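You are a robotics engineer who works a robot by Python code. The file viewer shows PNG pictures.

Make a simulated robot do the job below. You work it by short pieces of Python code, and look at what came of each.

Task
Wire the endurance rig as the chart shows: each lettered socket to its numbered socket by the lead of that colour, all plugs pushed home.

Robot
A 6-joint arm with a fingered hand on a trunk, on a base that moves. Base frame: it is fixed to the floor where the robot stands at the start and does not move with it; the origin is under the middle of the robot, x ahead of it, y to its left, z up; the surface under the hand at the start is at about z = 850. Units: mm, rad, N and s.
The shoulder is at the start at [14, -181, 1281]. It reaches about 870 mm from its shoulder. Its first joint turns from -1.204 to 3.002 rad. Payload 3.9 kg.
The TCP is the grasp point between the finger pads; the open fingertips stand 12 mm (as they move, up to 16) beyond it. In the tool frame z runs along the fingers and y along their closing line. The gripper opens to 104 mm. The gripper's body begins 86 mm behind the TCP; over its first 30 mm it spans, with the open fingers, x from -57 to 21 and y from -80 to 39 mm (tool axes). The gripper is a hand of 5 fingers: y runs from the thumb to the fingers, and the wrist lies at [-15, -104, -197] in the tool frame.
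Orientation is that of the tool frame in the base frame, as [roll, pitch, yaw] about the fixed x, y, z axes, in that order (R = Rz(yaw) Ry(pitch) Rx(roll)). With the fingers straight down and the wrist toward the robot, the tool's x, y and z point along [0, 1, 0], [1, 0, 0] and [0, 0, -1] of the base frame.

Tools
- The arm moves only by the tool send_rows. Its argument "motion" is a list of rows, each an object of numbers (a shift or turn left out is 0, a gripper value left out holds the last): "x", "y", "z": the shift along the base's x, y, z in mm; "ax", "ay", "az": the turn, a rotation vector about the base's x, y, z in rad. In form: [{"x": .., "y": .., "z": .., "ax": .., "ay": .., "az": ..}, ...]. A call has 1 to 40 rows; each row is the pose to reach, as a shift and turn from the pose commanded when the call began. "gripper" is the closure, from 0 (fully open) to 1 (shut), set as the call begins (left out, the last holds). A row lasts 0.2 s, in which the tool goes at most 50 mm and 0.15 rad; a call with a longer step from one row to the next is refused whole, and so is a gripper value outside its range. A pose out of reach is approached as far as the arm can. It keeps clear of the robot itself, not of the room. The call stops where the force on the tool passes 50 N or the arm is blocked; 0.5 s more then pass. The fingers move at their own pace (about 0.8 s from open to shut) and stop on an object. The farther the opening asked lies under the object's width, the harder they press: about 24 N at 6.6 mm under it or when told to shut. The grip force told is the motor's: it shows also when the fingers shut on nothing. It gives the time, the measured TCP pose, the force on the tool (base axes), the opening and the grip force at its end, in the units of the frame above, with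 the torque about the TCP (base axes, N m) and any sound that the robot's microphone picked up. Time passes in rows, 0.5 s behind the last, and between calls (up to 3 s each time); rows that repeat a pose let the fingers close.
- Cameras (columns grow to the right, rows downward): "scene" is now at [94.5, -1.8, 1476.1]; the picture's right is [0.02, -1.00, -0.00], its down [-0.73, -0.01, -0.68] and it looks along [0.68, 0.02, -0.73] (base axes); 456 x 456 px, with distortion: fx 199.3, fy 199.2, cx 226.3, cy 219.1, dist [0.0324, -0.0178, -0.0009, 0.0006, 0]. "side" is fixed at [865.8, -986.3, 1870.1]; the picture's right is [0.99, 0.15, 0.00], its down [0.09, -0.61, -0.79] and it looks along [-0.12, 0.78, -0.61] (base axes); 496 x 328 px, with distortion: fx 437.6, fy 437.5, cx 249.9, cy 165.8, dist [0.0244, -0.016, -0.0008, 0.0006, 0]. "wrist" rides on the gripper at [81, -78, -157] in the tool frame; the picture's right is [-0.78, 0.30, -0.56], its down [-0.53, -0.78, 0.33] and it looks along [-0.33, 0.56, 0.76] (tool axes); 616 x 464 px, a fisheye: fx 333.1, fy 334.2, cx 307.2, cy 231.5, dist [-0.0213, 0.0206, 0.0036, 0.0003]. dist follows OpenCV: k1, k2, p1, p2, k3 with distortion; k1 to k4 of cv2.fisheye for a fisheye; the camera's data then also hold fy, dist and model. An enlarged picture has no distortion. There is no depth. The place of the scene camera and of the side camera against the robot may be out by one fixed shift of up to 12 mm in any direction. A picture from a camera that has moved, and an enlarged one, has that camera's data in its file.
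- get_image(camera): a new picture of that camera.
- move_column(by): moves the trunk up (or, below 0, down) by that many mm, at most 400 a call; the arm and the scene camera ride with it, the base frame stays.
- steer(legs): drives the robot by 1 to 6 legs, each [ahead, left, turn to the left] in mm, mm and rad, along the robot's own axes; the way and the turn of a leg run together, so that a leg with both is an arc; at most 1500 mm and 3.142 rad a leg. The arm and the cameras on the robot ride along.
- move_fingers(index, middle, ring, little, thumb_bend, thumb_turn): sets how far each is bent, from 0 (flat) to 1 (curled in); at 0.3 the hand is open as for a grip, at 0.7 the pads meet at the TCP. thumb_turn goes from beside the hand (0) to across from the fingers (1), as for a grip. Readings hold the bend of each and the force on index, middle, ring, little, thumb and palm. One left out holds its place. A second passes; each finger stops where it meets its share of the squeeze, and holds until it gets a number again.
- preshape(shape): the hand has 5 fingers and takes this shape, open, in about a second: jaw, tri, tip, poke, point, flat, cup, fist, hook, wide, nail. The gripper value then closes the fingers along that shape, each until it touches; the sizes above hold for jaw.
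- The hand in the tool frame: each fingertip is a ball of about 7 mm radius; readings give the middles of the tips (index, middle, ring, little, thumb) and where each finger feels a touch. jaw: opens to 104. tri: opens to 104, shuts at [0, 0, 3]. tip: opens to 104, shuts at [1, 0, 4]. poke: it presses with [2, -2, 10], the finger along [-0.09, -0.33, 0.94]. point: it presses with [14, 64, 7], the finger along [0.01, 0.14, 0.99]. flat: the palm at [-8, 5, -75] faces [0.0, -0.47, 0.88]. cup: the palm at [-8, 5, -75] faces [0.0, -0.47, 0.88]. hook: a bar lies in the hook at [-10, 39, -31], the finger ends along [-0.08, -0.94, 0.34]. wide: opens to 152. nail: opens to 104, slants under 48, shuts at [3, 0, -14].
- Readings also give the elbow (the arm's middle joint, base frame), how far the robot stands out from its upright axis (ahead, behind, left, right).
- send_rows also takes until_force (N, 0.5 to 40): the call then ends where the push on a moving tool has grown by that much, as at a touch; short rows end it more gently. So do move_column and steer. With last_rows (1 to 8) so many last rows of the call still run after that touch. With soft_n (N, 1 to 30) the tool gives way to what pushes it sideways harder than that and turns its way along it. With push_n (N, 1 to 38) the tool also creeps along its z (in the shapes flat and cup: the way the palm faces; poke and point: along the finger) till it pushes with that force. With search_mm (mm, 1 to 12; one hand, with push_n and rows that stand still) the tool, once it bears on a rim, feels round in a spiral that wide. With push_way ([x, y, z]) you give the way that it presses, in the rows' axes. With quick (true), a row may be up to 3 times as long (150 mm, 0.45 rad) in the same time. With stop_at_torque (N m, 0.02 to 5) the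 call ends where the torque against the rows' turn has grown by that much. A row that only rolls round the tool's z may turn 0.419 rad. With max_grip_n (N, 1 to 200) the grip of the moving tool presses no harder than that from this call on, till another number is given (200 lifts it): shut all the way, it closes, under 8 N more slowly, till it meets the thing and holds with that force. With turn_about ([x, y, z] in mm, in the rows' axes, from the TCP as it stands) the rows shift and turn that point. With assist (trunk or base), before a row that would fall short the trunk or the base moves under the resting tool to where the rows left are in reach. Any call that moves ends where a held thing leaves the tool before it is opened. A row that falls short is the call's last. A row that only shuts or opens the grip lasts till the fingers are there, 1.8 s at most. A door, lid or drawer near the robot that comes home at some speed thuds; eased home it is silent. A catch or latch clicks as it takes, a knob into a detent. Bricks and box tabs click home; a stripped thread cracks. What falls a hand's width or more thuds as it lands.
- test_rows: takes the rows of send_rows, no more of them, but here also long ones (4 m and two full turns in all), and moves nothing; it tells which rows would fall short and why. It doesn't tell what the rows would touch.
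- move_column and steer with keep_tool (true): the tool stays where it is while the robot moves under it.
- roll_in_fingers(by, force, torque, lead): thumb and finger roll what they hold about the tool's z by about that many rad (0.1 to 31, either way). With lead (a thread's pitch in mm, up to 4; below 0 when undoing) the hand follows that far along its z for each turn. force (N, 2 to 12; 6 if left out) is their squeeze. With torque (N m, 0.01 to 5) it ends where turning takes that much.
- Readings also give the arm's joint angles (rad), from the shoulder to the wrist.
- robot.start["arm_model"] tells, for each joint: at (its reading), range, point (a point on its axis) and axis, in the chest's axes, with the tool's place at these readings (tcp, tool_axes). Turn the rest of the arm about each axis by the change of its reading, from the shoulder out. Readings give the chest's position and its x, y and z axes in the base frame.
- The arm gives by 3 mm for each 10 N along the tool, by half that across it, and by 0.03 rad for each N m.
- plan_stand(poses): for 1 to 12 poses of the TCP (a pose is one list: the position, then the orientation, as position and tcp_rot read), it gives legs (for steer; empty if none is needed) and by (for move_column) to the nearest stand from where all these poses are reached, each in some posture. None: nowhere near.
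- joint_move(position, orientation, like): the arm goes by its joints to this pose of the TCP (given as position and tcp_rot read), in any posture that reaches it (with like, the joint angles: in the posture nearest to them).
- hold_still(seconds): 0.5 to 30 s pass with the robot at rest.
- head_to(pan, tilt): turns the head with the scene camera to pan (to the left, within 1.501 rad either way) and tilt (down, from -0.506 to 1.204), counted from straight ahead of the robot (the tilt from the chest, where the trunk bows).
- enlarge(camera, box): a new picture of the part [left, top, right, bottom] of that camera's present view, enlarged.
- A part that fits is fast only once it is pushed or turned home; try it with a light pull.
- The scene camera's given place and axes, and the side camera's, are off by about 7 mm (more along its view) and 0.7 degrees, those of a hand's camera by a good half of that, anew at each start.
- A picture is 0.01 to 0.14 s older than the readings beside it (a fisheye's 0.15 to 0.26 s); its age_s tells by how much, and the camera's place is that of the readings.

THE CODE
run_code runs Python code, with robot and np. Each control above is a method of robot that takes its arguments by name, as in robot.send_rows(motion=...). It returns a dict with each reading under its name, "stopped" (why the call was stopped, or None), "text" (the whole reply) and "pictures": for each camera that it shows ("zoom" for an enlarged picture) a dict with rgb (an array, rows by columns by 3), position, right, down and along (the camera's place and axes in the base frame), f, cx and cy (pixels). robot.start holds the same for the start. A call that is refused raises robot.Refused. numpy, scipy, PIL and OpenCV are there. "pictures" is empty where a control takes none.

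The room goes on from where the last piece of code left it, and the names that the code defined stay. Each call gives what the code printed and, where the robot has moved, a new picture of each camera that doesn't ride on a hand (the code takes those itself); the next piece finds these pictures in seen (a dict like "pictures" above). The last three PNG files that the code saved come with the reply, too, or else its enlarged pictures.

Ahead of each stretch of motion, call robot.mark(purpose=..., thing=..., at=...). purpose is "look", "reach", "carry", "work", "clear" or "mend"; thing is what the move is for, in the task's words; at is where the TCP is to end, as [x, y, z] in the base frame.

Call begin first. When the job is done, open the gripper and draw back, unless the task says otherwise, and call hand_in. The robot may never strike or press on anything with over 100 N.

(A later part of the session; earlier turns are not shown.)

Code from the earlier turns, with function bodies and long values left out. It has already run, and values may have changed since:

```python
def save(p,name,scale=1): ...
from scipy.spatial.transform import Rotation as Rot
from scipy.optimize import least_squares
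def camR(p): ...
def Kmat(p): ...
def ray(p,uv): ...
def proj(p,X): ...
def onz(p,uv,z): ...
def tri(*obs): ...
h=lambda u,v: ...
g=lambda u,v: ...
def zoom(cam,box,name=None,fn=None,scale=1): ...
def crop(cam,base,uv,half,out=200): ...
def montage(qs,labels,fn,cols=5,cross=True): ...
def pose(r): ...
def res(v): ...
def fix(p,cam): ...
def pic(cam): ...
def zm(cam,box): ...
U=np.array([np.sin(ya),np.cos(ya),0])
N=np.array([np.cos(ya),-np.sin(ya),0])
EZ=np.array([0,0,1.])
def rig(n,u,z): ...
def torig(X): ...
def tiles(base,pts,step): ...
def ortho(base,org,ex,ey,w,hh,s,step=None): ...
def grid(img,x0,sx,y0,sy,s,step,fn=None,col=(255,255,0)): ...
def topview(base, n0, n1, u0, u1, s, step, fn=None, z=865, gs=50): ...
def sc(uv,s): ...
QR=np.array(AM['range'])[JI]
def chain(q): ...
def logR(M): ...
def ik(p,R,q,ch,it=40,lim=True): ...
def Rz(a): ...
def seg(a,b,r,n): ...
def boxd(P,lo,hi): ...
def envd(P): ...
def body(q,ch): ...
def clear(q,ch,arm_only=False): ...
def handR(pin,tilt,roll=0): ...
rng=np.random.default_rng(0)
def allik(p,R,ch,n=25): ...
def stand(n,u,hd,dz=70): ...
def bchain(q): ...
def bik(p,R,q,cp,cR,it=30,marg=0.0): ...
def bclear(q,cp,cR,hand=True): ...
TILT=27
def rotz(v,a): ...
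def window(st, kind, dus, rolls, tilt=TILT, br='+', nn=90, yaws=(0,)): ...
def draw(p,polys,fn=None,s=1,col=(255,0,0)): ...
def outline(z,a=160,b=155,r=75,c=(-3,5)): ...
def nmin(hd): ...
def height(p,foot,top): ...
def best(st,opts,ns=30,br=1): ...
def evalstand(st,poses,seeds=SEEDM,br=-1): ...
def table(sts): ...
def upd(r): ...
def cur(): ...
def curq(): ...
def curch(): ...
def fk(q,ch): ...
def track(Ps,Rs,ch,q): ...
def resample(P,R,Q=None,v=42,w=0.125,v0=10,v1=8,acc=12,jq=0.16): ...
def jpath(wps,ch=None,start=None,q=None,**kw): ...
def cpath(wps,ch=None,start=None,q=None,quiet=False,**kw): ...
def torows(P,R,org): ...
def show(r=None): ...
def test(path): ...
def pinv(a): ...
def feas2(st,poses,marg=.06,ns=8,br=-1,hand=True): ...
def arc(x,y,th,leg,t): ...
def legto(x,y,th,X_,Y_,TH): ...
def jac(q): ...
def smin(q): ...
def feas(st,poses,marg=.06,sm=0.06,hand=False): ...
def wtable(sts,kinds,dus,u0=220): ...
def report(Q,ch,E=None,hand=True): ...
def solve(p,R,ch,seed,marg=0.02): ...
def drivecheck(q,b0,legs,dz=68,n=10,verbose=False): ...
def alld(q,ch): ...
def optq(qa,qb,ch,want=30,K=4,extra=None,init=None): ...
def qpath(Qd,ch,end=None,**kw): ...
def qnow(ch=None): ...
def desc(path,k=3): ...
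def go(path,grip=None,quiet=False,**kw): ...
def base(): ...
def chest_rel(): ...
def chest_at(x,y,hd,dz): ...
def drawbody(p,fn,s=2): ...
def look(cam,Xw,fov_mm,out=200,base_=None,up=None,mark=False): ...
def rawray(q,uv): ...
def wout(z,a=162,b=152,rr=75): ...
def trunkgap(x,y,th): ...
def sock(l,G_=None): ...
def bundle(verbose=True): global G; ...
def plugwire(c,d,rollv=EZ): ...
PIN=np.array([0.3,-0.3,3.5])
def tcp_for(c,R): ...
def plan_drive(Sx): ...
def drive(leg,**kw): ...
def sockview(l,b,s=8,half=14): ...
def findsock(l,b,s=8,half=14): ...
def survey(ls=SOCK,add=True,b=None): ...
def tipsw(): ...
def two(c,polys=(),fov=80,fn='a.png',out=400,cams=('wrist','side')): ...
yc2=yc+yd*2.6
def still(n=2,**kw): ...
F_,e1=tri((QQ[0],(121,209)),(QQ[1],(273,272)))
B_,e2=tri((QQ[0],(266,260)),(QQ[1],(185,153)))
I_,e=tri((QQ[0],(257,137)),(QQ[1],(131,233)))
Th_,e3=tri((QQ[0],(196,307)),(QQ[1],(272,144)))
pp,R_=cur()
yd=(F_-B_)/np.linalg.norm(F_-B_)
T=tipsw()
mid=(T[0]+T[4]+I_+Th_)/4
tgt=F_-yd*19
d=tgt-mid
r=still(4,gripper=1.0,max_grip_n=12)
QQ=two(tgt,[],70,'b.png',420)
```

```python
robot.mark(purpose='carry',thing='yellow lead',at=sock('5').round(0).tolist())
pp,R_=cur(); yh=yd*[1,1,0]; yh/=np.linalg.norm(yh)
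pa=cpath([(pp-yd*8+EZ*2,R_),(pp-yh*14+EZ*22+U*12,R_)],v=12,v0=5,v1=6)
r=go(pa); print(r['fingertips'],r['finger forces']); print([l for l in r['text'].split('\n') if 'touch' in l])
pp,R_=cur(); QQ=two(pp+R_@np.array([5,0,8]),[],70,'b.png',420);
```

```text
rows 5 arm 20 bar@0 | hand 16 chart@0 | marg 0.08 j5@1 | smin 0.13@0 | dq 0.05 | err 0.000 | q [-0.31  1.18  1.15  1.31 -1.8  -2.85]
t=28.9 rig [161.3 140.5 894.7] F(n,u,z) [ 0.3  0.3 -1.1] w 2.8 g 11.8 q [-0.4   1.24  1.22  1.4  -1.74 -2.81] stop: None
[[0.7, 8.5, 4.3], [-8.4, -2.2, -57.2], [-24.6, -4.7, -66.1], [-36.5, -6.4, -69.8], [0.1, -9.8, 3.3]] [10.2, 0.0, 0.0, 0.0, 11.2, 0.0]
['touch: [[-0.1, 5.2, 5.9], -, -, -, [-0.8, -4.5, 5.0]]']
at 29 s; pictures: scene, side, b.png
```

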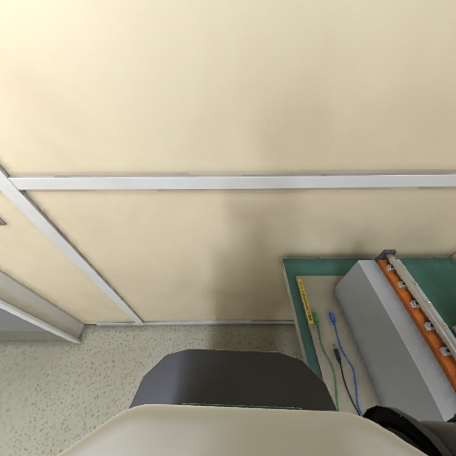

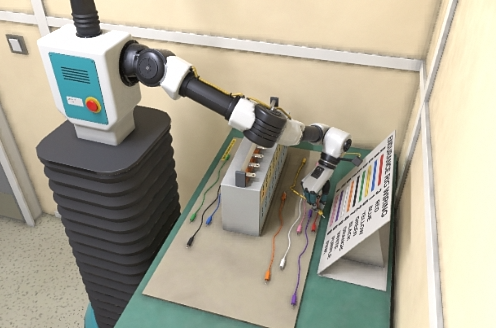

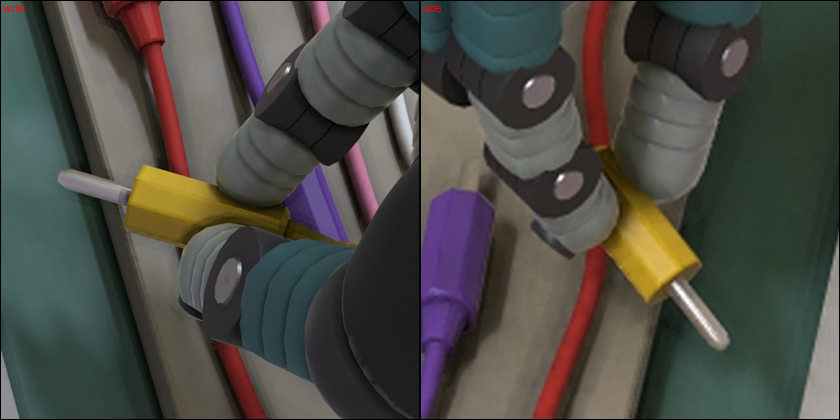

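```python
Tp,e1=tri((QQ[0],(59,178)),(QQ[1],(305,345))); F_,e2=tri((QQ[0],(133,200)),(QQ[1],(256,285)))
tt=R_.T@(Tp-pp); ft=R_.T@(F_-pp); dt=(tt-ft)/np.linalg.norm(tt-ft); print(tt,e1,ft,e2,np.linalg.norm(tt-ft),dt,'axis at pinch',ft-dt*(ft-PIN)@dt if False else ft-dt*((ft-PIN)@dt),(ft-PIN)@dt)
p=zm('side',[245,135,345,235]); save(p,'a.png',1.8)
```

```text
[25.98 -1.27 25.64] [0.1, 0.1] [14.55 -0.87 18.82] [0.3, 0.3] 13.314465835534335 [ 0.86 -0.03  0.51] axis at pinch [-2.7  -0.28  8.53] 20.09505082903575
at 29 s; pictures: a.png
```

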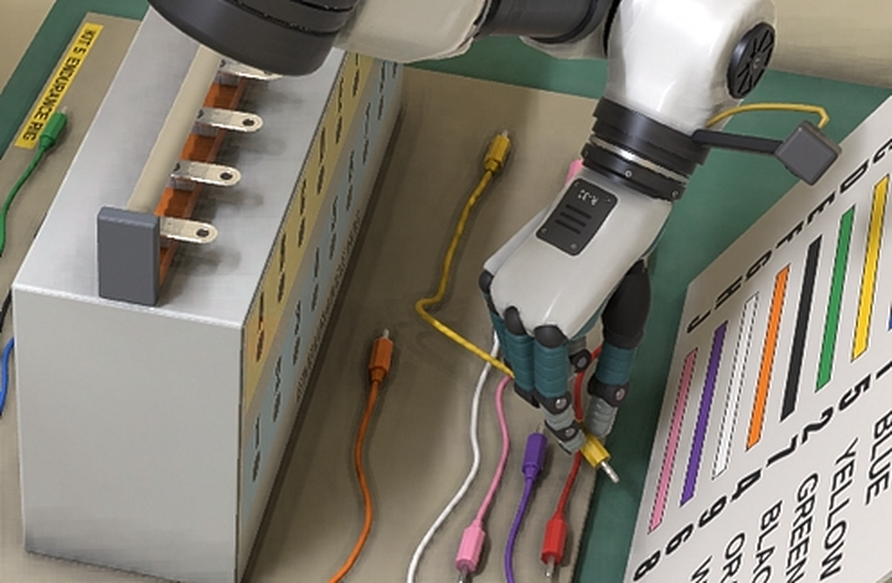

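```python
PL={'tip':tt.copy(),'dir':dt.copy()}
def plugR(d,roll=0):
    """tool orientation that puts the held plug's pin along d (may slope); roll about it"""
    d=np.array(d,float)/np.linalg.norm(d); y=np.cross(-EZ,d); y/=np.linalg.norm(y); Wm=np.c_[d,y,np.cross(d,y)]
    a=PL['dir']; yt=np.array([0,1.,0])-a*a[1]; yt/=np.linalg.norm(yt); Tm=np.c_[a,yt,np.cross(a,yt)]
    return Rot.from_rotvec(d*np.radians(roll)).as_matrix()@Wm@Tm.T
ch=curch(); q0=qnow()
for (n,u,z,a,el,ro) in ((60,440,1200,-180,0,0),(60,420,1200,-180,0,20),(60,400,1200,-170,0,30),(80,400,1200,-160,0,35),(40,420,1210,-180,20,20),(60,450,1210,-180,0,15)):
    R=plugR(pinv(a)*np.cos(np.radians(el))+EZ*np.sin(np.radians(el)),ro); q=solve(rig(n,u,z),R,ch,q0)
    print((n,u,z,a,el,ro),q,None if q is None else (clear(q,ch),smin(q)))
```

```text
(60, 440, 1200, -180, 0, 0) None None
(60, 420, 1200, -180, 0, 20) [ 0.41  1.41  1.37  1.82 -1.67  0.13] ((118, 'wall', 5), array([0.09]))
(60, 400, 1200, -170, 0, 30) None None
(80, 400, 1200, -160, 0, 35) None None
(40, 420, 1210, -180, 20, 20) [ 0.6   1.27  1.13  1.93 -1.88  0.17] ((114, 'bar', 2), array([0.14]))
(60, 450, 1210, -180, 0, 15) [ 0.59  1.28  1.32  1.67 -1.74  0.12] ((92, 'wall', 5), array([0.13]))
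at 29 s; pictures: none, as the robot has not moved
```

```python
hi=(rig(60,445,1210),plugR(-N,17)); q1=solve(*hi,ch,q0)
def keepn(lo,hi_):
    return lambda t,P,R:(np.maximum(P[...,0]-hi_,0)**2+np.maximum(lo-P[...,0],0)**2).sum(1)/2000
pa=qpath(optq(q0,q1,ch,extra=keepn(55,165)),ch,end=hi); desc(pa); test(pa)
```

```text
rows 24 arm 50 bar@0 | hand 41 chart@0 | marg 0.10 j4@10 | smin 0.12@7 | dq 0.15 | err 0.000 | q [ 0.61  1.27  1.32  1.65 -1.78  0.14]
   0 [161. 141. 895.] pin az -40 el -16
   3 [153. 170. 919.] pin az -53 el -12
   6 [139. 216. 959.] pin az -73 el -9
   9 [ 125.  261. 1000.] pin az -93 el -7
   12 [ 109.  305. 1046.] pin az -114 el -6
   15 [  93.  348. 1095.] pin az -135 el -4
   18 [  78.  391. 1145.] pin az -156 el -2
   21 [  64.  432. 1193.] pin az -176 el 2
   23 [  60.  445. 1210.] pin az 177 el 3
every row is in reach
fingertips at the last pose, as now bent (base frame): [[855.0, 396.0, 1205.0], [894.0, 395.0, 1255.0], [912.0, 390.0, 1254.0], [924.0, 385.0, 1252.0], [854.0, 378.0, 1211.0]]
at 29 s; pictures: scene, side
```

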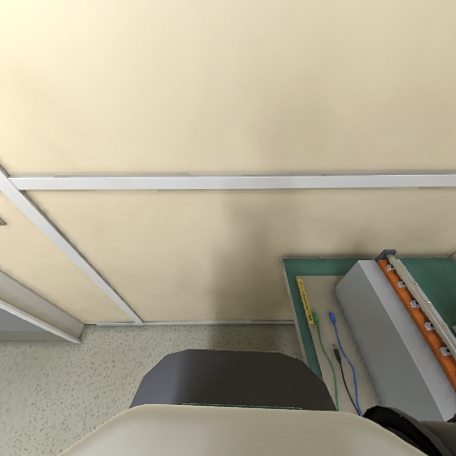

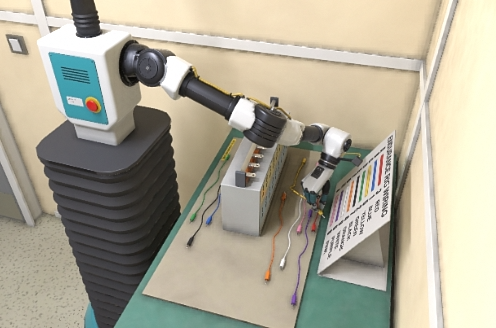

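```python
mid=(pa[0][13],pa[1][13]); Qd=optq(q0,q1,ch,extra=keepn(55,165)); k=np.argmin(np.abs(fk(Qd,ch)[0][:,2]-1070))
pa1=qpath(Qd[:k+1],ch); r=go(pa1); print(r['fingertips'][0],r['fingertips'][4],cur()[0]-pa1[0][-1])
p=zm('side',[235,70,365,230]); save(p,'a.png',1.8); save(pic('wrist'),'b.png',1.2)
```

```text
rows 16 arm 50 bar@0 | hand 41 chart@0 | marg 0.10 j4@10 | smin 0.12@7 | dq 0.14 | err 0.000 | q [ 0.25  1.29  1.21  1.71 -1.9  -1.06]
t=32.8 rig [ 102.3  328.  1070.9] F(n,u,z) [-0.6 -0.2 -0.4] w 3.7 g 11.7 q [ 0.22  1.32  1.23  1.76 -1.88 -1.05] stop: None
[0.7, 8.5, 4.3] [1.1, -10.5, 2.9] [ 1.71  0.33 -0.09]
at 33 s; pictures: scene, side, a.png, b.png
```

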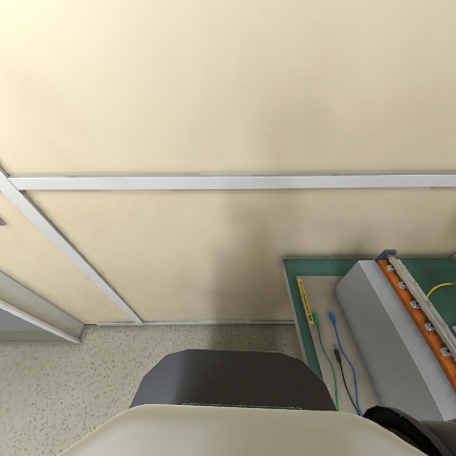

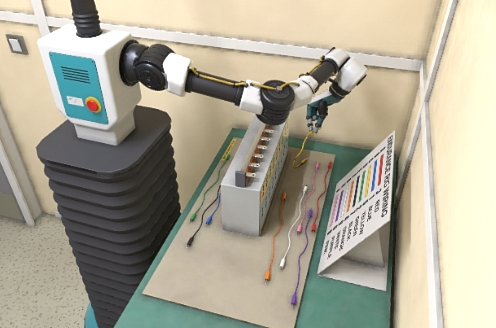

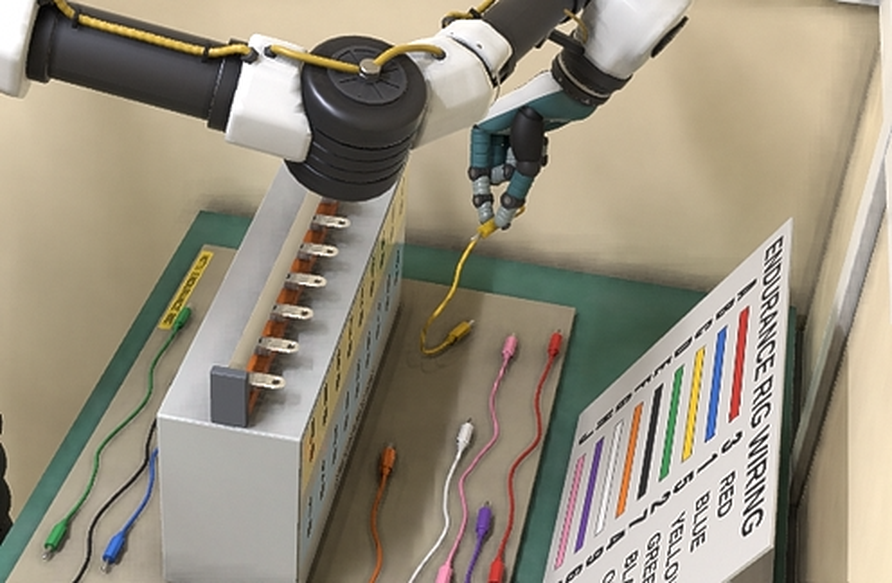

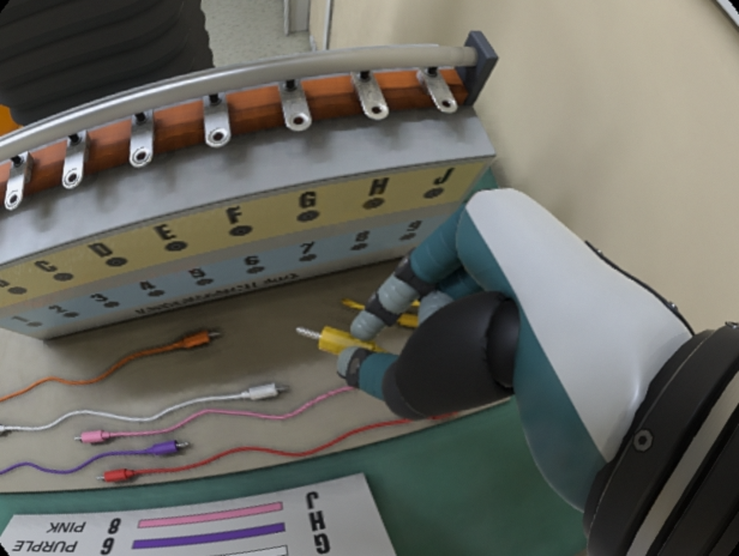

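```python
o=survey()
Qr=Qd[k:]; Qr=Qr+(qnow()-Qr[0])*np.linspace(1,0,len(Qr))[:,None]
pa2=qpath(Qr,ch,end=hi); r=go(pa2); print(r['fingertips'][0],r['fingertips'][4],cur()[0]-pa2[0][-1])
p=zm('side',[255,50,365,190]); save(p,'a.png',1.8); save(pic('wrist'),'b.png',1.2)
```

```text
C du 3.21 dz 2.35 r 8.05 inl 72 | D du 2.84 dz 2.37 r 8.09 inl 72 | E du 2.30 dz 2.46 r 8.08 inl 72 | F du 1.73 dz 2.53 r 8.08 inl 72 | G du 1.18 dz 2.60 r 8.02 inl 72 | H du 0.48 dz 2.69 r 8.02 inl 72 | J du -0.32 dz 2.77 r 8.03 inl 72 | 1 du 3.66 dz 2.82 r 8.07 inl 72 | 2 du 3.33 dz 2.94 r 8.03 inl 72 | 3 du 2.91 dz 3.09 r 8.04 inl 72 | 4 du 2.59 dz 3.19 r 8.09 inl 72 | 5 du 2.11 dz 3.33 r 8.07 inl 72 | 6 du 1.55 dz 3.48 r 8.08 inl 72 | 7 du 1.07 dz 3.59 r 8.02 inl 72 | 8 du 0.35 dz 3.69 r 8.01 inl 72 | 9 du -0.39 dz 3.86 r 8.02 inl 72 | 
rows 12 arm 92 bar@0 | hand 91 bar@0 | marg 0.10 j4@1 | smin 0.13@0 | dq 0.14 | err 0.000 | q [ 0.61  1.27  1.32  1.65 -1.78  0.14]
t=35.5 rig [  57.3  447.1 1209.8] F(n,u,z) [ 0.1 -0.3  0.3] w 4.1 g 12.1 q [ 0.59  1.29  1.35  1.68 -1.77  0.15] stop: None
[0.7, 8.5, 4.3] [0.1, -10.5, 3.7] [-2.45  2.4  -0.2 ]
at 37 s; pictures: scene, side, a.png, b.png
```

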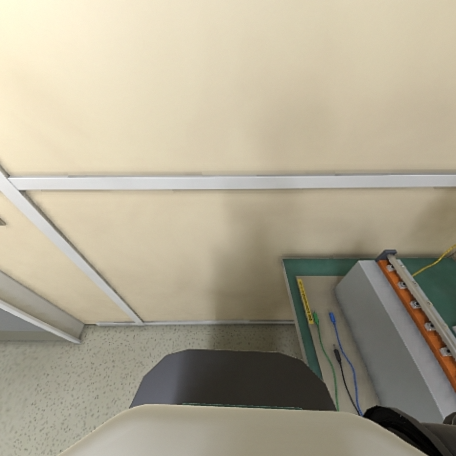

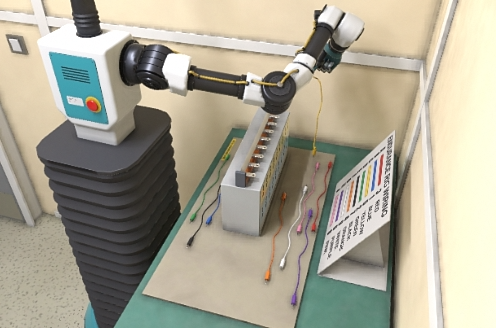

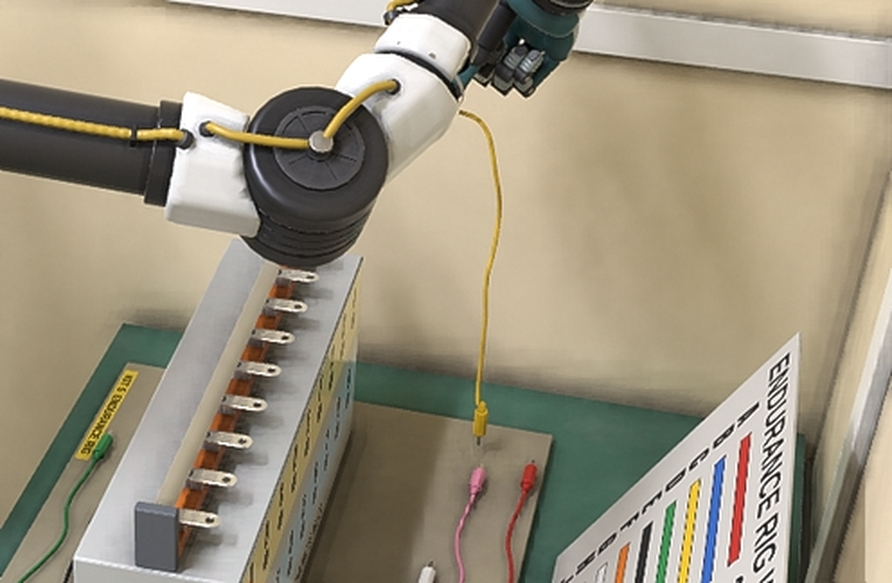

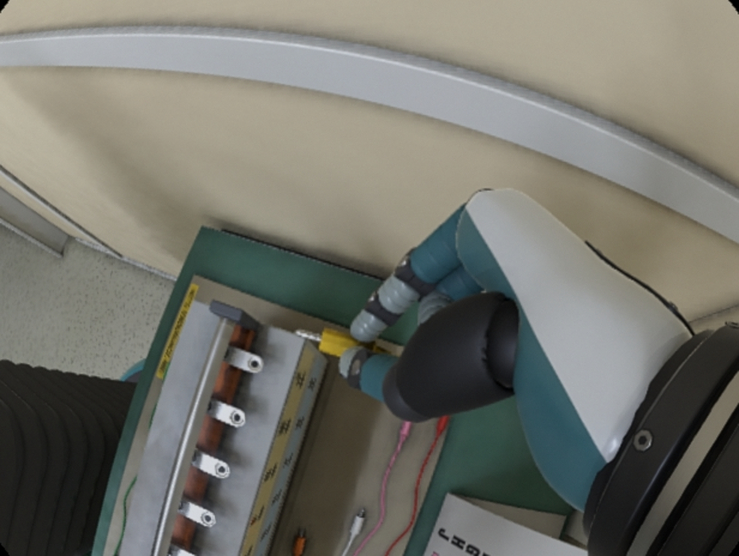

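```python
bundle()
def onplane(p,uv,P_,n_): d=ray(p,uv); return p['position']+d*((P_-p['position'])@n_)/(d@n_)
p=zm('side',[255,50,365,190]); pp,R_=cur()
print(torig(onplane(p,sc((478,449),1.8),pp,U)),torig(onplane(p,sc((499,185),1.8),pp,U)))
S=pic('scene'); two(rig(105,447,890),[],120,'a.png',400,cams=('side',));
```

```text
cost 27.584276311143103 n 356
G [0.7398, 0.0011, 36.8655, 47.934, 919.3906, 1004.4067] +- [0.446, 0.001, 0.442, 0.06, 0.743, 0.733]
scene [ -1.41  12.65 -11.77] [-0.15 -0.22 -0.25] +- [2.   1.63 1.47]
side [-8.04  1.46  5.61] [ 0.25  0.2  -0.24] +- [2.61 1.82 1.93]
wrist [0.3  4.51 5.99] [ 0.1  -0.08 -0.01] +- [0.47 0.43 0.75]
view 0 [-0.13  0.17  0.03] [ 0.06  0.04 -0.02]
view 1 [-0.03  0.09  0.07] [0.01 0.02 0.  ]
view 2 [ 0.14 -0.34 -0.17] [ 0.02 -0.02  0.05]
view 3 [-0.76  1.1  -0.6 ] [ 0.01  0.02 -0.11]
view 4 [ 0.08 -0.59  0.15] [-0.01  0.02  0.09]
view 5 [ 0.4  -0.45  0.51] [ 0.01 -0.02 -0.01]
{'orangeTip': [61.4, -171.2, 865.7], 'yelTip': [192.7, 103.8, 858.0], 'matFR': [158.4, -297.3, 859.6], 'rigFRB': [-0.1, 0.2, 860.5], 'rigFRT': [0.1, -0.4, 1049.2], 'redTip': [161.3, 51.2, 865.8]}
worst [('9', 'wrist', 3, np.float64(0.9)), ('A', 'wrist', 2, np.float64(0.8)), ('E', 'wrist', 3, np.float64(0.8)), ('rigNRB', 'scene', 0, np.float64(0.8)), ('matNR', 'wrist', 1, np.float64(0.7))]
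[119.45 447.12 868.92] [ 109.9   447.12 1138.79]
at 39 s; pictures: a.png
```

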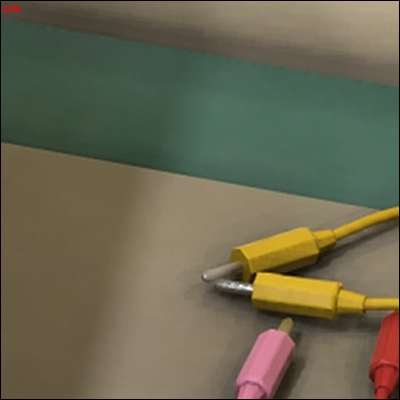

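```python
p=zm('side',[255,50,385,200]); save(p,'a.png',1.8); W=pic('wrist'); save(W,'b.png',1.2)
r=robot.get_image(camera='scene'); print(r['text'])
D=pic('side'); topview(D,-20,330,250,560,2.5,50,'c.png',z=865)
```

```text
taken
at 39 s; pictures: a.png, b.png, c.png
```

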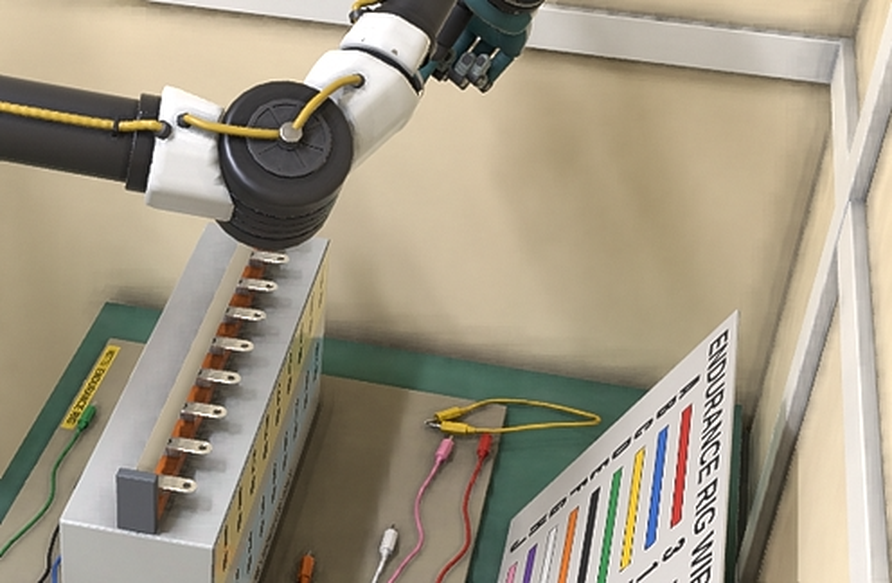

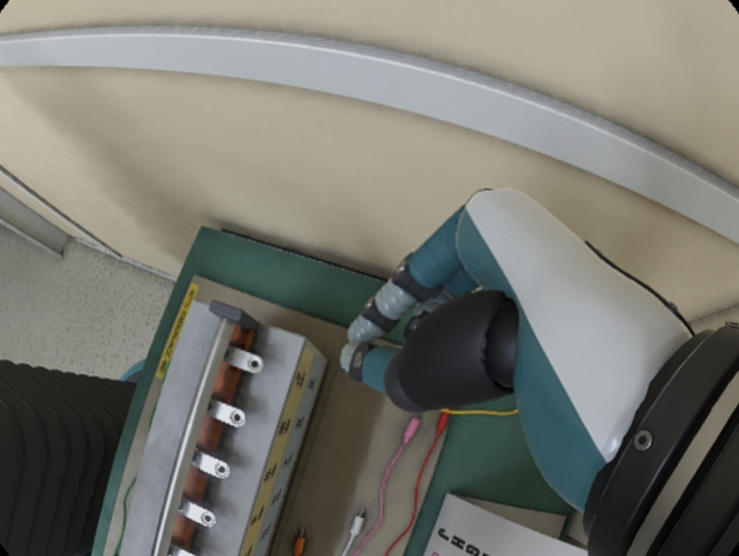

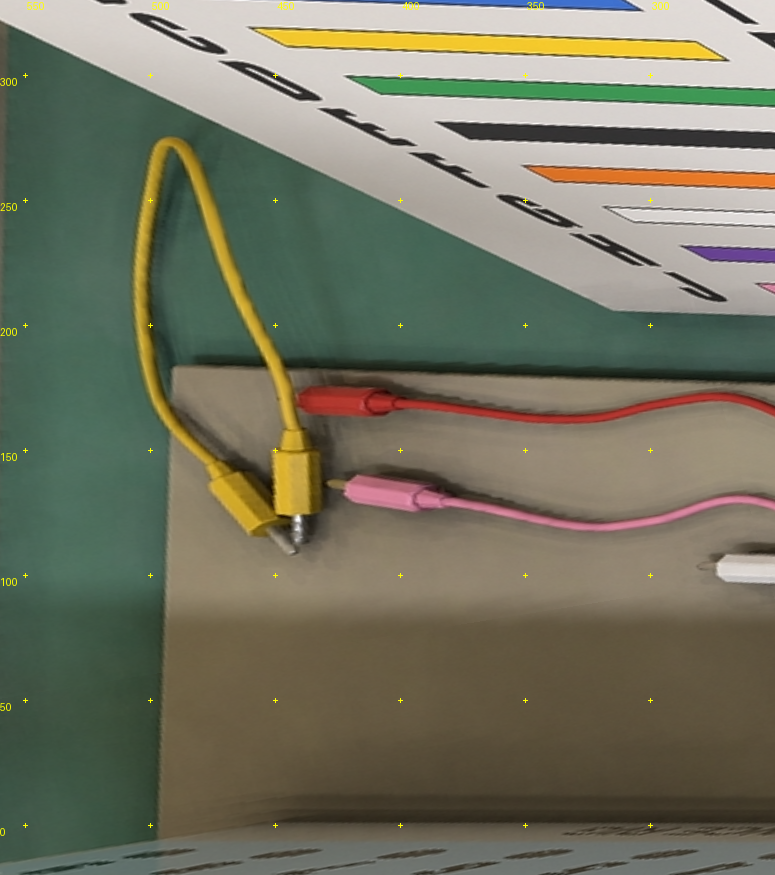

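```python
D=pic('side'); topview(D,60,200,0,200,5,40,'a.png',z=865.7,gs=20)
Sx=(-503,88,80,68)
for nm,ps in (('pick',[(tcp_for(rig(114,58,z),handR(pinv(-90),TILT,r)),handR(pinv(-90),TILT,r)) for z,r in ((866,0),(900,0),(930,0),(866,5))]),
  ('8',[(rig(n,372,922),handR(-N,TILT,r)) for n,r in ((17,0),(50,0),(17,10))]),('J',[(rig(n,420,1007),handR(-N,TILT,r)) for n,r in ((17,0),(50,0),(17,10))]),
  ('second',[(rig(72,u,869),handR(-N,TILT,0)) for u in (300,320,340,360)]),
  ('high',[(rig(0,u,1200),handR(-N,t_,r)) for u in (320,340,360) for t_,r in ((27,20),(27,40),(0,20),(45,30))]),
  ('out',[(rig(110,u,1080),handR(-N,TILT,r)) for u in (340,360) for r in (0,20)])):
    c,q=feas(Sx,ps); print(nm,c.round(0),smin(q).round(2))
```

```text
pick [-99.  33.  55.  13.] [0.12 0.14 0.12 0.15]
8 [33. 20.  6.] [0.22 0.22 0.24]
J [55. 40. 17.] [0.19 0.2  0.22]
second [ 19.   5.  -7. -16.] [0.2  0.2  0.2  0.19]
high [-99. -99. -99. -99. -99. -99. -99. -99. -99. -99. -99. 119.] [-0.05 -0.14 -0.12 -0.03 -0.06 -0.2  -0.12 -0.04  0.12 -0.23  0.12  0.15]
out [-99.  83. -99.  62.] [0.07 0.14 0.05 0.16]
at 39 s; pictures: a.png
```

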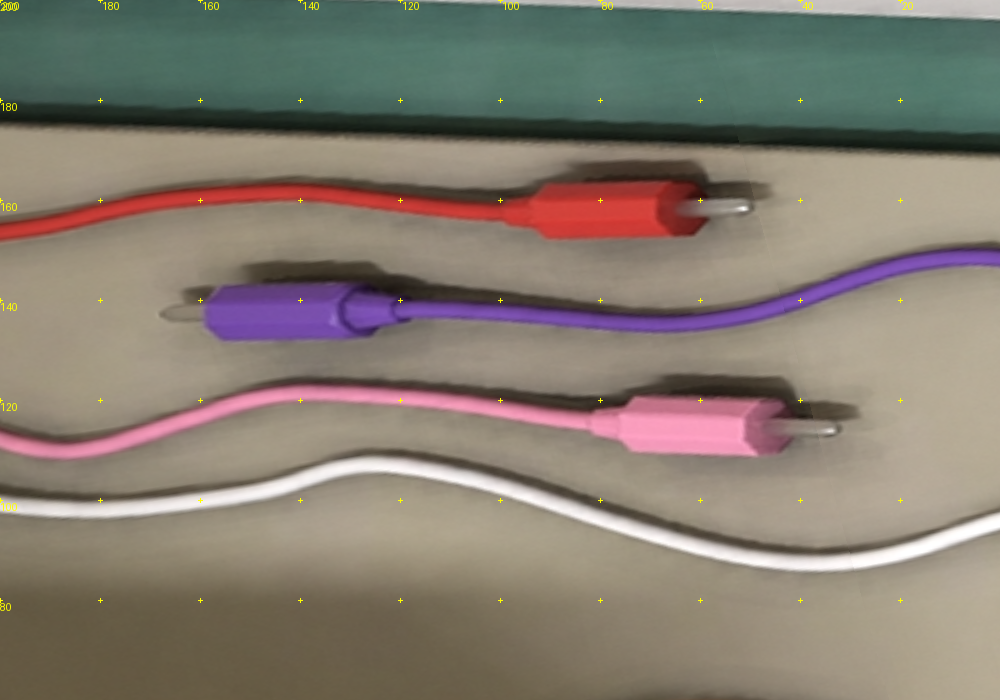

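```python
PDIR=np.array([np.cos(np.radians(TILT)),0,np.sin(np.radians(TILT))])
def hangscan(Sx,n=150000):
    ch=stand(*Sx); q=rng.uniform([-.3,.9,.4,-.5,-1.93,-2.9],[1.0,1.55,1.9,2.78,-.4,2.9],(n,6))
    P_,R_=fk(q,ch); d=R_@PDIR; ex=P_+R_@PIN-21*d; hp=ex-40*d*[1,1,0]; drop=332+28*d[:,2]
    H=torig(hp); tz=ex[:,2]-drop; m=(tz>862)&(tz<885)&(H[:,0]>40)&(H[:,0]<90)&(d[:,2]>-.45)&((R_@np.array([0,0,1.]))[:,2]<-.1)
    q,H,d,P_=q[m],H[m],d[m],P_[m]; m=smin(q)>.07; q,H,d,P_=q[m],H[m],d[m],P_[m]
    c,_=bclear(q,np.tile(ch[0],(len(q),1)),np.tile(ch[1],(len(q),1,1))); m=c>25; q,H,d,P_=q[m],H[m],d[m],P_[m]
    for i in np.argsort(H[:,1])[:4]: dr=np.array([N,U,EZ])@d[i]; print('   hang du %.0f n %.0f'%(H[i,1]-Sx[1],H[i,0]),'az %.0f el %.0f'%(np.degrees(np.arctan2(dr[1],dr[0])),np.degrees(np.arcsin(dr[2]))),q[i])
for Sx in ((-503,0,80,68),(-503,0,90,68),(-540,0,80,68)):
    print(Sx); hangscan(Sx,400000)
    dus=np.arange(100,401,25); print(' '*18,' '.join('%4d'%d for d in dus))
    for n,az,tl in ((60,180,27),(80,180,27),(100,180,27),(80,180,15),(100,180,15),(80,165,27),(100,165,27),(100,150,27),(120,150,27),(120,150,15),(130,135,15)):
        ps=[(tcp_for(rig(n,220+0,866),handR(pinv(az),tl)),handR(pinv(az),tl))]
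        print('  n%3d az%3d tilt%2d'%(n,az,tl),' '.join('%4s'%('.' if v==-99 else int(v)) for v in [feas((Sx[0],220-d,Sx[2],68),ps)[0][0] for d in dus]))
```

```text
(-503, 0, 80, 68)
   hang du 174 n 47 az 119 el -7 [ 0.21  1.5   1.46  2.09 -1.92  1.39]
   hang du 201 n 77 az 138 el 35 [ 0.19  1.53  1.16  2.48 -1.78  0.6 ]
   hang du 207 n 77 az 136 el 25 [ 0.35  1.43  1.24  2.22 -1.86  0.81]
   hang du 213 n 66 az 89 el -8 [ 0.26  1.44  1.22  2.17 -1.8   1.74]
                    100  125  150  175  200  225  250  275  300  325  350  375  400
  n 60 az180 tilt27    .   71   69   68   58   45   33   23   14    5   -3    .    .
  n 80 az180 tilt27   54   53   52   50   39   30   21   11    2   -4    .    .    .
  n100 az180 tilt27   36   35   35   28   18    8    0   -5    .    .    .    .    .
  n 80 az180 tilt15    .    .   89   86   74   59   43   30   19   10    0   -9  -18
  n100 az180 tilt15    .   73   73   73   73   56   41   29   19   10    1   -4    .
  n 80 az165 tilt27    .    .   75   75   75   63   51   41   32   25   16    7   -3
  n100 az165 tilt27    .    .   58   58   58   58   48   38   30   21   12    4    .
  n100 az150 tilt27    .    .    .    .   77   60   48   41   36   27   21   15   11
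  n120 az150 tilt27    .    .    .   60   60   60   58   49   41   34   27   18    8
  n120 az150 tilt15    .    .    .    .    .   23   21   18   16   10    6    1   -5
  n130 az135 tilt15    .    .    .    .    2   -4   -7   -9  -11  -12  -13  -17  -21
(-503, 0, 90, 68)
   hang du 291 n 61 az 159 el 48 [ 0.12  1.54  0.94  2.7  -1.83  0.27]
   hang du 292 n 79 az 162 el 42 [ 0.32  1.44  0.92  2.41 -1.9   0.28]
   hang du 293 n 84 az 155 el 33 [ 0.39  1.42  1.    2.23 -1.9   0.44]
   hang du 304 n 84 az 153 el 2 [ 0.34  1.46  1.41  1.82 -1.82  0.73]
                    100  125  150  175  200  225  250  275  300  325  350  375  400
  n 60 az180 tilt27    .    .    .    .    .   70   69   68   62   48   35   22    8
  n 80 az180 tilt27    .    .    .    .   54   53   51   51   44   32   20    .    .
  n100 az180 tilt27    .    .    .   37   36   35   34   32   19    9    .    .    .
  n 80 az180 tilt15    .    .    .    .    .    .   89   82   72   63   47   32   18
  n100 az180 tilt15    .    .    .    .    .    .   73   73   73   59   44   29   16
  n 80 az165 tilt27    .    .    .    .    .    .    .   75   75   68   55   44   32
  n100 az165 tilt27    .    .    .    .    .    .   58   58   58   58   51   38   25
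  n100 az150 tilt27    .    .    .    .    .    .    .    .   73   55   45   39   36
  n120 az150 tilt27    .    .    .    .    .    .    .   60   60   60   60   53   43
  n120 az150 tilt15    .    .    .    .    .    .    .    .   20   21   19   17   16
  n130 az135 tilt15    .    .    .    .    .    .    .    .    7   -1   -5   -8  -10
(-540, 0, 80, 68)
   hang du 206 n 48 az 114 el -1 [ 0.32  1.44  1.39  1.92 -1.82  1.31]
   hang du 226 n 64 az 126 el 7 [ 0.48  1.36  1.37  1.81 -1.86  1.07]
   hang du 240 n 61 az 111 el 18 [ 0.43  1.39  1.21  2.04 -1.72  1.16]
   hang du 242 n 86 az -164 el 17 [ 0.46  1.4   1.15  2.19 -1.89 -0.29]
                    100  125  150  175  200  225  250  275  300  325  350  375  400
  n 60 az180 tilt27   66   55   43   31   19    8   -1   -7   -7    .    .    .    .
  n 80 az180 tilt27   45   35   24   13    5    0    .    .    .    .    .    .    .
  n100 az180 tilt27   25   19   14    .    .    .    .    .    .    .    .    .    .
  n 80 az180 tilt15    .   89   77   59   41   24   10   -1  -12  -20  -21    .    .
  n100 az180 tilt15   73   73   64   49   34   21    9    0   -5    .    .    .    .
  n 80 az165 tilt27    .   73   62   50   37   25   15    5   -3  -12    .    .    .
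  n100 az165 tilt27   58   57   47   38   29   18    9    2    0    .    .    .    .
  n100 az150 tilt27    .    .   77   66   53   40   29   21   14    7    0  -11    .
  n120 az150 tilt27    .   60   60   55   43   32   22   13    5   -3  -12    .    .
  n120 az150 tilt15    .    .   79   56   39   30   21   11    3   -3  -11  -20  -28
  n130 az135 tilt15    .    .    .    .   -6   -7   -8  -12  -17  -20  -23  -26  -29
at 39 s; pictures: none, as the robot has not moved
```

```python
R=handR(-N,27)
for ur,ut in ((88,340),(-32,220),(-132,120),(188,440)):
    c,q=feas((-503,ur,80,68),[(rig(72,ut,869),R)]); chx=stand(-503,ur,80,68); print(ur,ut,c,q,clear(q[0],chx,True),torig(chx[0]))
print(N,U,TILT)
P_,r_,ids=body(q[0],chx); print(np.c_[torig(P_),r_,ids][:22].round(0))
```

```text
88 340 [-6.59] [[ 0.01  1.    1.08  1.85 -1.09 -0.74]] (-7, 'bar', 2) [-500.16   55.55 1348.2 ]
-32 220 [27.45] [[ 0.01  1.    1.08  1.85 -1.09 -0.74]] (27, 'bar', 2) [-500.16  -64.45 1348.2 ]
-132 120 [55.65] [[ 0.01  1.    1.08  1.85 -1.09 -0.74]] (56, 'chart', 4) [-500.16 -164.45 1348.2 ]
188 440 [-6.59] [[ 0.01  1.    1.08  1.85 -1.09 -0.74]] (-7, 'bar', 2) [-500.16  155.55 1348.2 ]
[ 0.99 -0.11  0.  ] [0.11 0.99 0.  ] 27
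[[-318.  161. 1349.   42.    1.]
 [-272.  158. 1319.   42.    1.]
 [-225.  155. 1289.   42.    1.]
 [-179.  152. 1259.   42.    1.]
 [-132.  149. 1230.   42.    1.]
 [ -86.  146. 1200.   42.    1.]
 [ -39.  143. 1170.   42.    1.]
 [ -51.  146. 1151.   54.    2.]
 [ -27.  141. 1188.   54.    2.]
 [ -39.  143. 1170.   48.    2.]
 [  -3.  173. 1151.   48.    2.]
 [  33.  204. 1132.   48.    2.]
 [  33.  204. 1132.   31.    3.]
 [  49.  227. 1124.   31.    3.]
 [  65.  250. 1117.   31.    3.]
 [  81.  274. 1110.   31.    3.]
 [  97.  297. 1103.   31.    3.]
 [ 113.  320. 1096.   31.    3.]
 [ 121.  332. 1092.   43.    3.]
 [ 145.  368. 1081.   43.    3.]
 [ 175.  336. 1038.   45.    4.]
 [ 181.  329. 1030.   45.    4.]]
at 39 s; pictures: none, as the robot has not moved
```

```python
def rowscan(Sx,nm,f,dus,ur=100):
    ps=[f(ur+d) for d in dus]; c,q=feas((Sx[0],ur,Sx[1],68),ps); print('  %-22s'%nm,' '.join('%4s'%('.' if v==-99 else int(v)) for v in c))
def pk(n,az,tl,ro=0): return lambda u:(tcp_for(rig(n,u,866),handR(pinv(az),tl,ro)),handR(pinv(az),tl,ro))
def ins(z,tl,ro,n=15): return lambda u:(tcp_for(rig(n,u,z),handR(-N,tl,ro)),handR(-N,tl,ro))
for Sx in ((-496,80),(-496,90)):
    dus=np.arange(100,401,25)+(0 if Sx[1]==80 else 100); print('%-24s'%str(Sx),' '.join('%4d'%d for d in dus))
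    for a in ((60,180,27),(80,180,27),(80,180,15),(100,180,15),(100,180,8),(80,165,15),(100,165,15),(80,195,15),(137,172,22)): rowscan(Sx,'pick n%d az%d t%d'%a,pk(*a),dus,20)
    for a in ((920,27,0),(920,27,-15),(920,27,12),(920,27,0,50),(1005,15,0),(1005,15,-20),(1005,15,20),(1005,15,35)): rowscan(Sx,'ins %s'%(a,),ins(*a),dus,20)
    dus=np.arange(-200,101,25)+(0 if Sx[1]==80 else 100); print('%-24s'%str(Sx),' '.join('%4d'%d for d in dus))
    for a in ((60,-90,27),(90,-90,27),(114,-90,27),(114,-90,22),(114,-84,24,5),(145,-82,24,7)): rowscan(Sx,'pick %s'%(a,),pk(*a),dus,100)
```

```text
(-496, 80)                100  125  150  175  200  225  250  275  300  325  350  375  400
  pick n60 az180 t27        .   69   68   68   65   40   11  -13  -26  -31  -29  -16    .
  pick n80 az180 t27       52   51   51   50   47   21   -2  -16  -22  -20   -3    .    .
  pick n80 az180 t15        .    .   89   88   76   62   39    8  -20  -34  -39  -35  -25
  pick n100 az180 t15       .    .   71   72   73   57   25   -3  -22  -29  -30  -20    .
  pick n100 az180 t8        .    .    .   85   68   60   42   14  -17  -35  -41  -37  -30
  pick n80 az165 t15        .    .    .    .    .   27   24   18   -6  -27  -48  -47  -48
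  pick n100 az165 t15       .    .    .   87   64   52   43   20   -5  -34  -43  -42  -39
  pick n80 az195 t15       73   71   71   70   59   28    0  -18  -26  -26  -17    .    .
  pick n137 az172 t22      28   29   29   30   31   15   -2   -9   -8    .    .    .    .
  ins (920, 27, 0)          .    .    .    .    .   51   51   51   30   -5  -27  -37  -38
  ins (920, 27, -15)        .    .    .    .    .    .   51   51   51   26   -5  -28  -38
  ins (920, 27, 12)         .    .    .    .    .   51   51   23  -12  -29  -37  -34  -22
  ins (920, 27, 0, 50)      .    .    .    .   86   86   85   47   12  -11  -21  -25  -20
  ins (1005, 15, 0)         .    .    .    .    .    .    .    .    .   60   46   -2  -23
  ins (1005, 15, -20)       .    .    .    .    .    .    .    .    .    .    .   46   25
  ins (1005, 15, 20)        .    .    .    .    .    .    .   68   17  -12  -25  -26  -13
  ins (1005, 15, 35)        .    .    .    .    .   64    6  -17  -28    .    .   11   27
(-496, 80)               -200 -175 -150 -125 -100  -75  -50  -25    0   25   50   75  100
  pick (60, -90, 27)        .    .    .   67   67   67   65   42   17   -3    .    .    .
  pick (90, -90, 27)       41   41   42   42   42   42   34   15   -2    .    .    .    .
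  pick (114, -90, 27)      21   21   21   22   22   22   10   -3    .    .    .    .    .
  pick (114, -90, 22)      25   26   26   26   26   26   26   16    1    .    .    .    .
  pick (114, -84, 24, 5)    .    .   50   50   51   51   51   32   10   -7    .    .    .
  pick (145, -82, 24, 7)   34   34   34   34   35   35   33   13   -3  -15    .    .    .
(-496, 90)                200  225  250  275  300  325  350  375  400  425  450  475  500
  pick n60 az180 t27        .   71   70   63   40   17    0  -10  -12    .    .    .    .
  pick n80 az180 t27        .   53   53   47   26    9   -2   -4    .    .    .    .    .
  pick n80 az180 t15        .    .    .   83   72   44   15   -5  -17  -20   -9    .    .
  pick n100 az180 t15       .    .   74   75   61   32    9   -6  -12   -4    .    .    .
  pick n100 az180 t8        .    .    .   78   63   51   19   -3  -17  -22  -15    .    .
  pick n80 az165 t15        .    .    .    .    .   22   21    2  -18  -30  -35  -28  -31
  pick n100 az165 t15       .    .    .   81   55   47   26    0  -17  -26  -26  -17    .
  pick n80 az195 t15        .   74   73   63   36   13   -2   -8    0    .    .    .    .
  pick n137 az172 t22      31   31   32   33   25   11    7    .    .    .    .    .    .
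  ins (920, 27, 0)          .    .    .    .    .   51   51   46   14   -6  -16  -17   -7
  ins (920, 27, -15)        .    .    .    .    .    .   51   51   34    8   -9  -18  -19
  ins (920, 27, 12)         .    .    .    .   51   51   44   11   -8  -16  -13   -3    .
  ins (920, 27, 0, 50)      .    .    .    .   86   86   63   31    8   -2   -2   16    .
  ins (1005, 15, 0)         .    .    .    .    .    .    .    .    .   60   32    2   -8
  ins (1005, 15, -20)       .    .    .    .    .    .    .    .    .    .    .   46   14
  ins (1005, 15, 20)        .    .    .    .    .    .    .   61   16    0   -3    9   36
  ins (1005, 15, 35)        .    .    .    .   67   47   10   -3   -1   16   36    .    .
(-496, 90)               -100  -75  -50  -25    0   25   50   75  100  125  150  175  200
  pick (60, -90, 27)        .    .    .   70   70   69   67   43   18   -2    .    .    .
  pick (90, -90, 27)        .   44   44   44   44   44   39   17    0    .    .    .    .
  pick (114, -90, 27)      23   23   23   24   24   24   13   -1    .    .    .    .    .
  pick (114, -90, 22)      28   28   28   28   28   28   29   19    3   -3    .    .    .
  pick (114, -84, 24, 5)    .    .    .   53   53   53   53   35   12   -5    .    .    .
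  pick (145, -82, 24, 7)    .   36   36   36   37   37   37   15   -1   -7    .    .    .
at 39 s; pictures: none, as the robot has not moved
```

```python
def chk(Sx,items,hand=False):
    for nm,ps in items:
        c,q=feas(Sx,ps,hand=hand,sm=0.02); m=np.minimum(q-QR[:,0],QR[:,1]-q).min(1)
        print('%-8s'%nm,' | '.join('   .   ' if a==-99 else '%3d s%.2f m%.2f'%(a,s,mm) for a,s,mm in zip(c,smin(q),m)))
def pp_(c,az,tl,ro=0): R=handR(pinv(az),tl,ro); return (tcp_for(np.array(c),R),R)
for Sx in ((-500,100,80,68),(-500,112,80,68)):
  print(Sx); tl=23
  chk(Sx,[('pick',[pp_(rig(115,58,z),az,tl,ro) for z,az,ro in ((866,-90,0),(866,-86,2),(910,-86,2),(940,-86,2))]),
  ('8',[pp_(rig(n,372,920),180,tl,ro) for n,ro in ((15,0),(45,0),(15,-10),(15,10))]),
  ('J',[pp_(rig(n,420,1005),180,15,ro) for n,ro in ((15,0),(45,0),(15,10),(45,10))]),
  ('2nd',[pp_(rig(75,u,866),180,15) for u in (290,310,330,350)]),
  ('high',[pp_(rig(n,u,1200),az,t_,ro) for n,u,az,t_,ro in ((10,340,135,27,0),(10,360,135,27,0),(10,360,135,27,15),(10,360,135,45,15),(10,380,135,27,0),(10,380,150,27,15))])])
  chk(Sx,[('8hand',[pp_(rig(15,372,920),180,t_,0) for t_ in (20,23,27)])],hand=True)
```

```text
(-500, 100, 80, 68)
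pick      17 s0.14 m0.17 |  29 s0.15 m0.23 |  60 s0.10 m0.40 |    .   
8         42 s0.17 m0.79 |  51 s0.19 m0.91 |  42 s0.14 m0.50 |  28 s0.21 m0.92
J           .    |  85 s0.10 m0.82 |  42 s0.18 m0.77 |  35 s0.19 m0.79
2nd       76 s0.14 m0.58 |  67 s0.18 m0.70 |  40 s0.21 m0.81 |  17 s0.23 m0.92
high        .    |    .    |    .    |    .    |    .    |    .   
8hand      5 s0.15 m0.74 |  10 s0.17 m0.79 |  19 s0.19 m0.86
(-500, 112, 80, 68)
pick      25 s0.14 m0.20 |  38 s0.15 m0.27 |  60 s0.08 m0.43 |    .   
8         42 s0.14 m0.71 |  72 s0.17 m0.83 |  42 s0.11 m0.31 |  43 s0.19 m0.89
J           .    |    .    |  65 s0.13 m0.73 |  61 s0.16 m0.86
2nd       82 s0.12 m0.45 |  72 s0.15 m0.63 |  56 s0.19 m0.74 |  30 s0.22 m0.86
high        .    |    .    |    .    |    .    |    .    |    .   
8hand      5 s0.11 m0.64 |  10 s0.14 m0.71 |  19 s0.17 m0.79
at 39 s; pictures: none, as the robot has not moved
```

```python
HL={'drop':332.,'off':42.}
def hangpt(P_,R_):
    d=R_@PDIR; ex=P_+R_@PIN-19*d; hp=ex-HL['off']*d*[1,1,0]; hp[:,2]=ex[:,2]-(HL['drop']+28*d[:,2]); return torig(hp),d
def softsolve(f,seed,ch,want=35,reg=1.0,sm=0.10):
    def rs(Qb):
        d,P_,R_,det=alld(Qb,ch); m=np.minimum(Qb-QR[:,0],QR[:,1]-Qb)
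        return np.c_[f(P_,R_),np.maximum(want-d.min(1),0)*1.0,np.maximum(.10-m,0)*400,np.maximum(sm-smin(Qb),0)*1500,(Qb-seed)*reg]
    def J(q): r_=rs(np.vstack([q,q+1e-5*np.eye(6)])); return ((r_[1:]-r_[0])/1e-5).T
    return least_squares(lambda q:rs(q[None])[0],seed,jac=J,max_nfev=150).x
def hangq(n,u,z,seed,ch,wu=1.,reg=3.,az=None,**kw):
    def f(P_,R_):
        H,d=hangpt(P_,R_); el=np.degrees(np.arcsin(d[:,2])); o=[H[:,0]-n,(H[:,1]-u)*wu,H[:,2]-z,np.maximum(-12-el,0),np.maximum(el-35,0),np.maximum(R_[:,2,2]+.45,0)*100]
        if az is not None: o.append((((np.degrees(np.arctan2(d@U,d@N))-az+180)%360)-180)*.15)
        return np.stack(o,1)
    q=softsolve(f,seed,ch,reg=reg,**kw); P_,R_=fk(q,ch); H,d=hangpt(P_,R_)
    print('hang',H[0].round(0),'tcp',torig(P_[0]).round(0),'az %.0f el %.0f'%(np.degrees(np.arctan2(d[0]@U,d[0]@N)),np.degrees(np.arcsin(d[0,2]))),q.round(2),clear(q,ch),smin(q).round(2)); return q
chx=stand(-500,112,80,68)
q=np.array([.3,1.4,1.3,2.1,-1.8,.8])
for n,u,z in ((52,320,875),(52,320,857),(110,320,825),(150,330,740)): q=hangq(n,u,z,q,chx,wu=.5)
print(solve(*pp_(rig(50,372,920),180,26),chx,q))
q=np.array([.3,1.4,1.3,2.1,-1.8,.2])
for n,u,z in ((52,345,875),(52,345,857),(110,345,825),(150,345,740)): q=hangq(n,u,z,q,chx,wu=.5,az=180)
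```

```text
hang [ 52. 320. 875.] tcp [   2.  349. 1218.] az 153 el 12 [ 0.32  1.46  1.53  2.09 -1.86  0.77] (141, 'bar', 5) [0.1]
hang [ 52. 320. 857.] tcp [   2.  349. 1199.] az 153 el 11 [ 0.28  1.44  1.54  2.06 -1.84  0.76] (126, 'bar', 5) [0.11]
hang [110. 320. 825.] tcp [  65.  358. 1165.] az 142 el 8 [ 0.26  1.41  1.38  1.9  -1.75  0.71] (129, 'wall', 4) [0.1]
hang [150. 330. 740.] tcp [ 113.  375. 1081.] az 131 el 9 [ 0.21  1.29  1.22  1.74 -1.54  0.66] (94, 'bar', 2) [0.13]
[-0.24  1.22  1.4   2.02 -0.88 -0.57]
hang [ 52. 345. 875.] tcp [  -0.  347. 1229.] az -180 el 25 [ 0.36  1.42  1.43  2.25 -1.85  0.26] (142, 'bar', 5) [0.13]
hang [ 52. 345. 857.] tcp [  -0.  347. 1211.] az 180 el 26 [ 0.33  1.4   1.42  2.23 -1.85  0.24] (128, 'bar', 5) [0.14]
hang [110. 345. 825.] tcp [  54.  347. 1172.] az 179 el 16 [ 0.31  1.39  1.33  2.05 -1.78  0.05] (123, 'wall', 4) [0.12]
hang [150. 345. 740.] tcp [  92.  347. 1081.] az 179 el 9 [ 0.23  1.29  1.24  1.84 -1.63 -0.16] (94, 'bar', 2) [0.14]
at 39 s; pictures: none, as the robot has not moved
```

```python
robot.mark(purpose='reach',thing='pink lead',at=rig(115,58,868).round(0).tolist())
r=drive(plan_drive((-501,112,80)))
ch=curch(); gc=rig(115.0,60.5,866); gp=pp_(gc,-88,26,1); pre=(gp[0]+EZ*30,gp[1])
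q1=solve(*pre,ch,np.array([-.7,1.2,1.1,1.9,-1.4,-2.3])); q2=solve(*gp,ch,q1); print(q1,q2,clear(q2,ch,True))
pa=qpath(optq(qnow(),q1,ch),ch,end=pre); desc(pa,4); test(pa)
```

```text
leg [25.592, -0.138, -0.112] gaps [15, 15, 15, 14, 14, 13, 12] ((103, 'wall', 5, np.float64(0.0)), 12, 208)
t=40.9 rig [  58.5  445.2 1210. ] F(n,u,z) [-0.6 -0.3  0. ] w 0.0 g 11.5 q [ 0.59  1.29  1.35  1.68 -1.77  0.15] stop: stopped in leg 1: the held thing left the tool; the commanded pose is now the measured one
stand [-504.   87.] 86.4 gap [ 15. 233.]
[-0.68  1.35  1.1   1.96 -1.61 -2.2 ] [-0.44  1.17  0.98  1.7  -1.72 -2.21] (30, 'chart', 4)
rows 18 arm 45 chart@17 | hand 45 chart@17 | marg 0.18 j4@7 | smin 0.10@11 | dq 0.16 | err 0.000 | q [-0.68  1.35  1.1   1.96 -1.61 -2.2 ]
   0 [  59.  445. 1210.] pin az 178 el 3
   4 [  74.  378. 1140.] pin az -162 el 4
   8 [  91.  279. 1050.] pin az -135 el 6
   12 [105. 173. 969.] pin az -111 el 6
   16 [114.  72. 904.] pin az -90 el -0
   17 [115.  62. 899.] pin az -88 el -1
every row is in reach
fingertips at the last pose, as now bent (base frame): [[871.0, -3.0, 900.0], [873.0, 36.0, 948.0], [877.0, 54.0, 946.0], [879.0, 66.0, 946.0], [868.0, 7.0, 897.0]]
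at 41 s; pictures: scene, side
```

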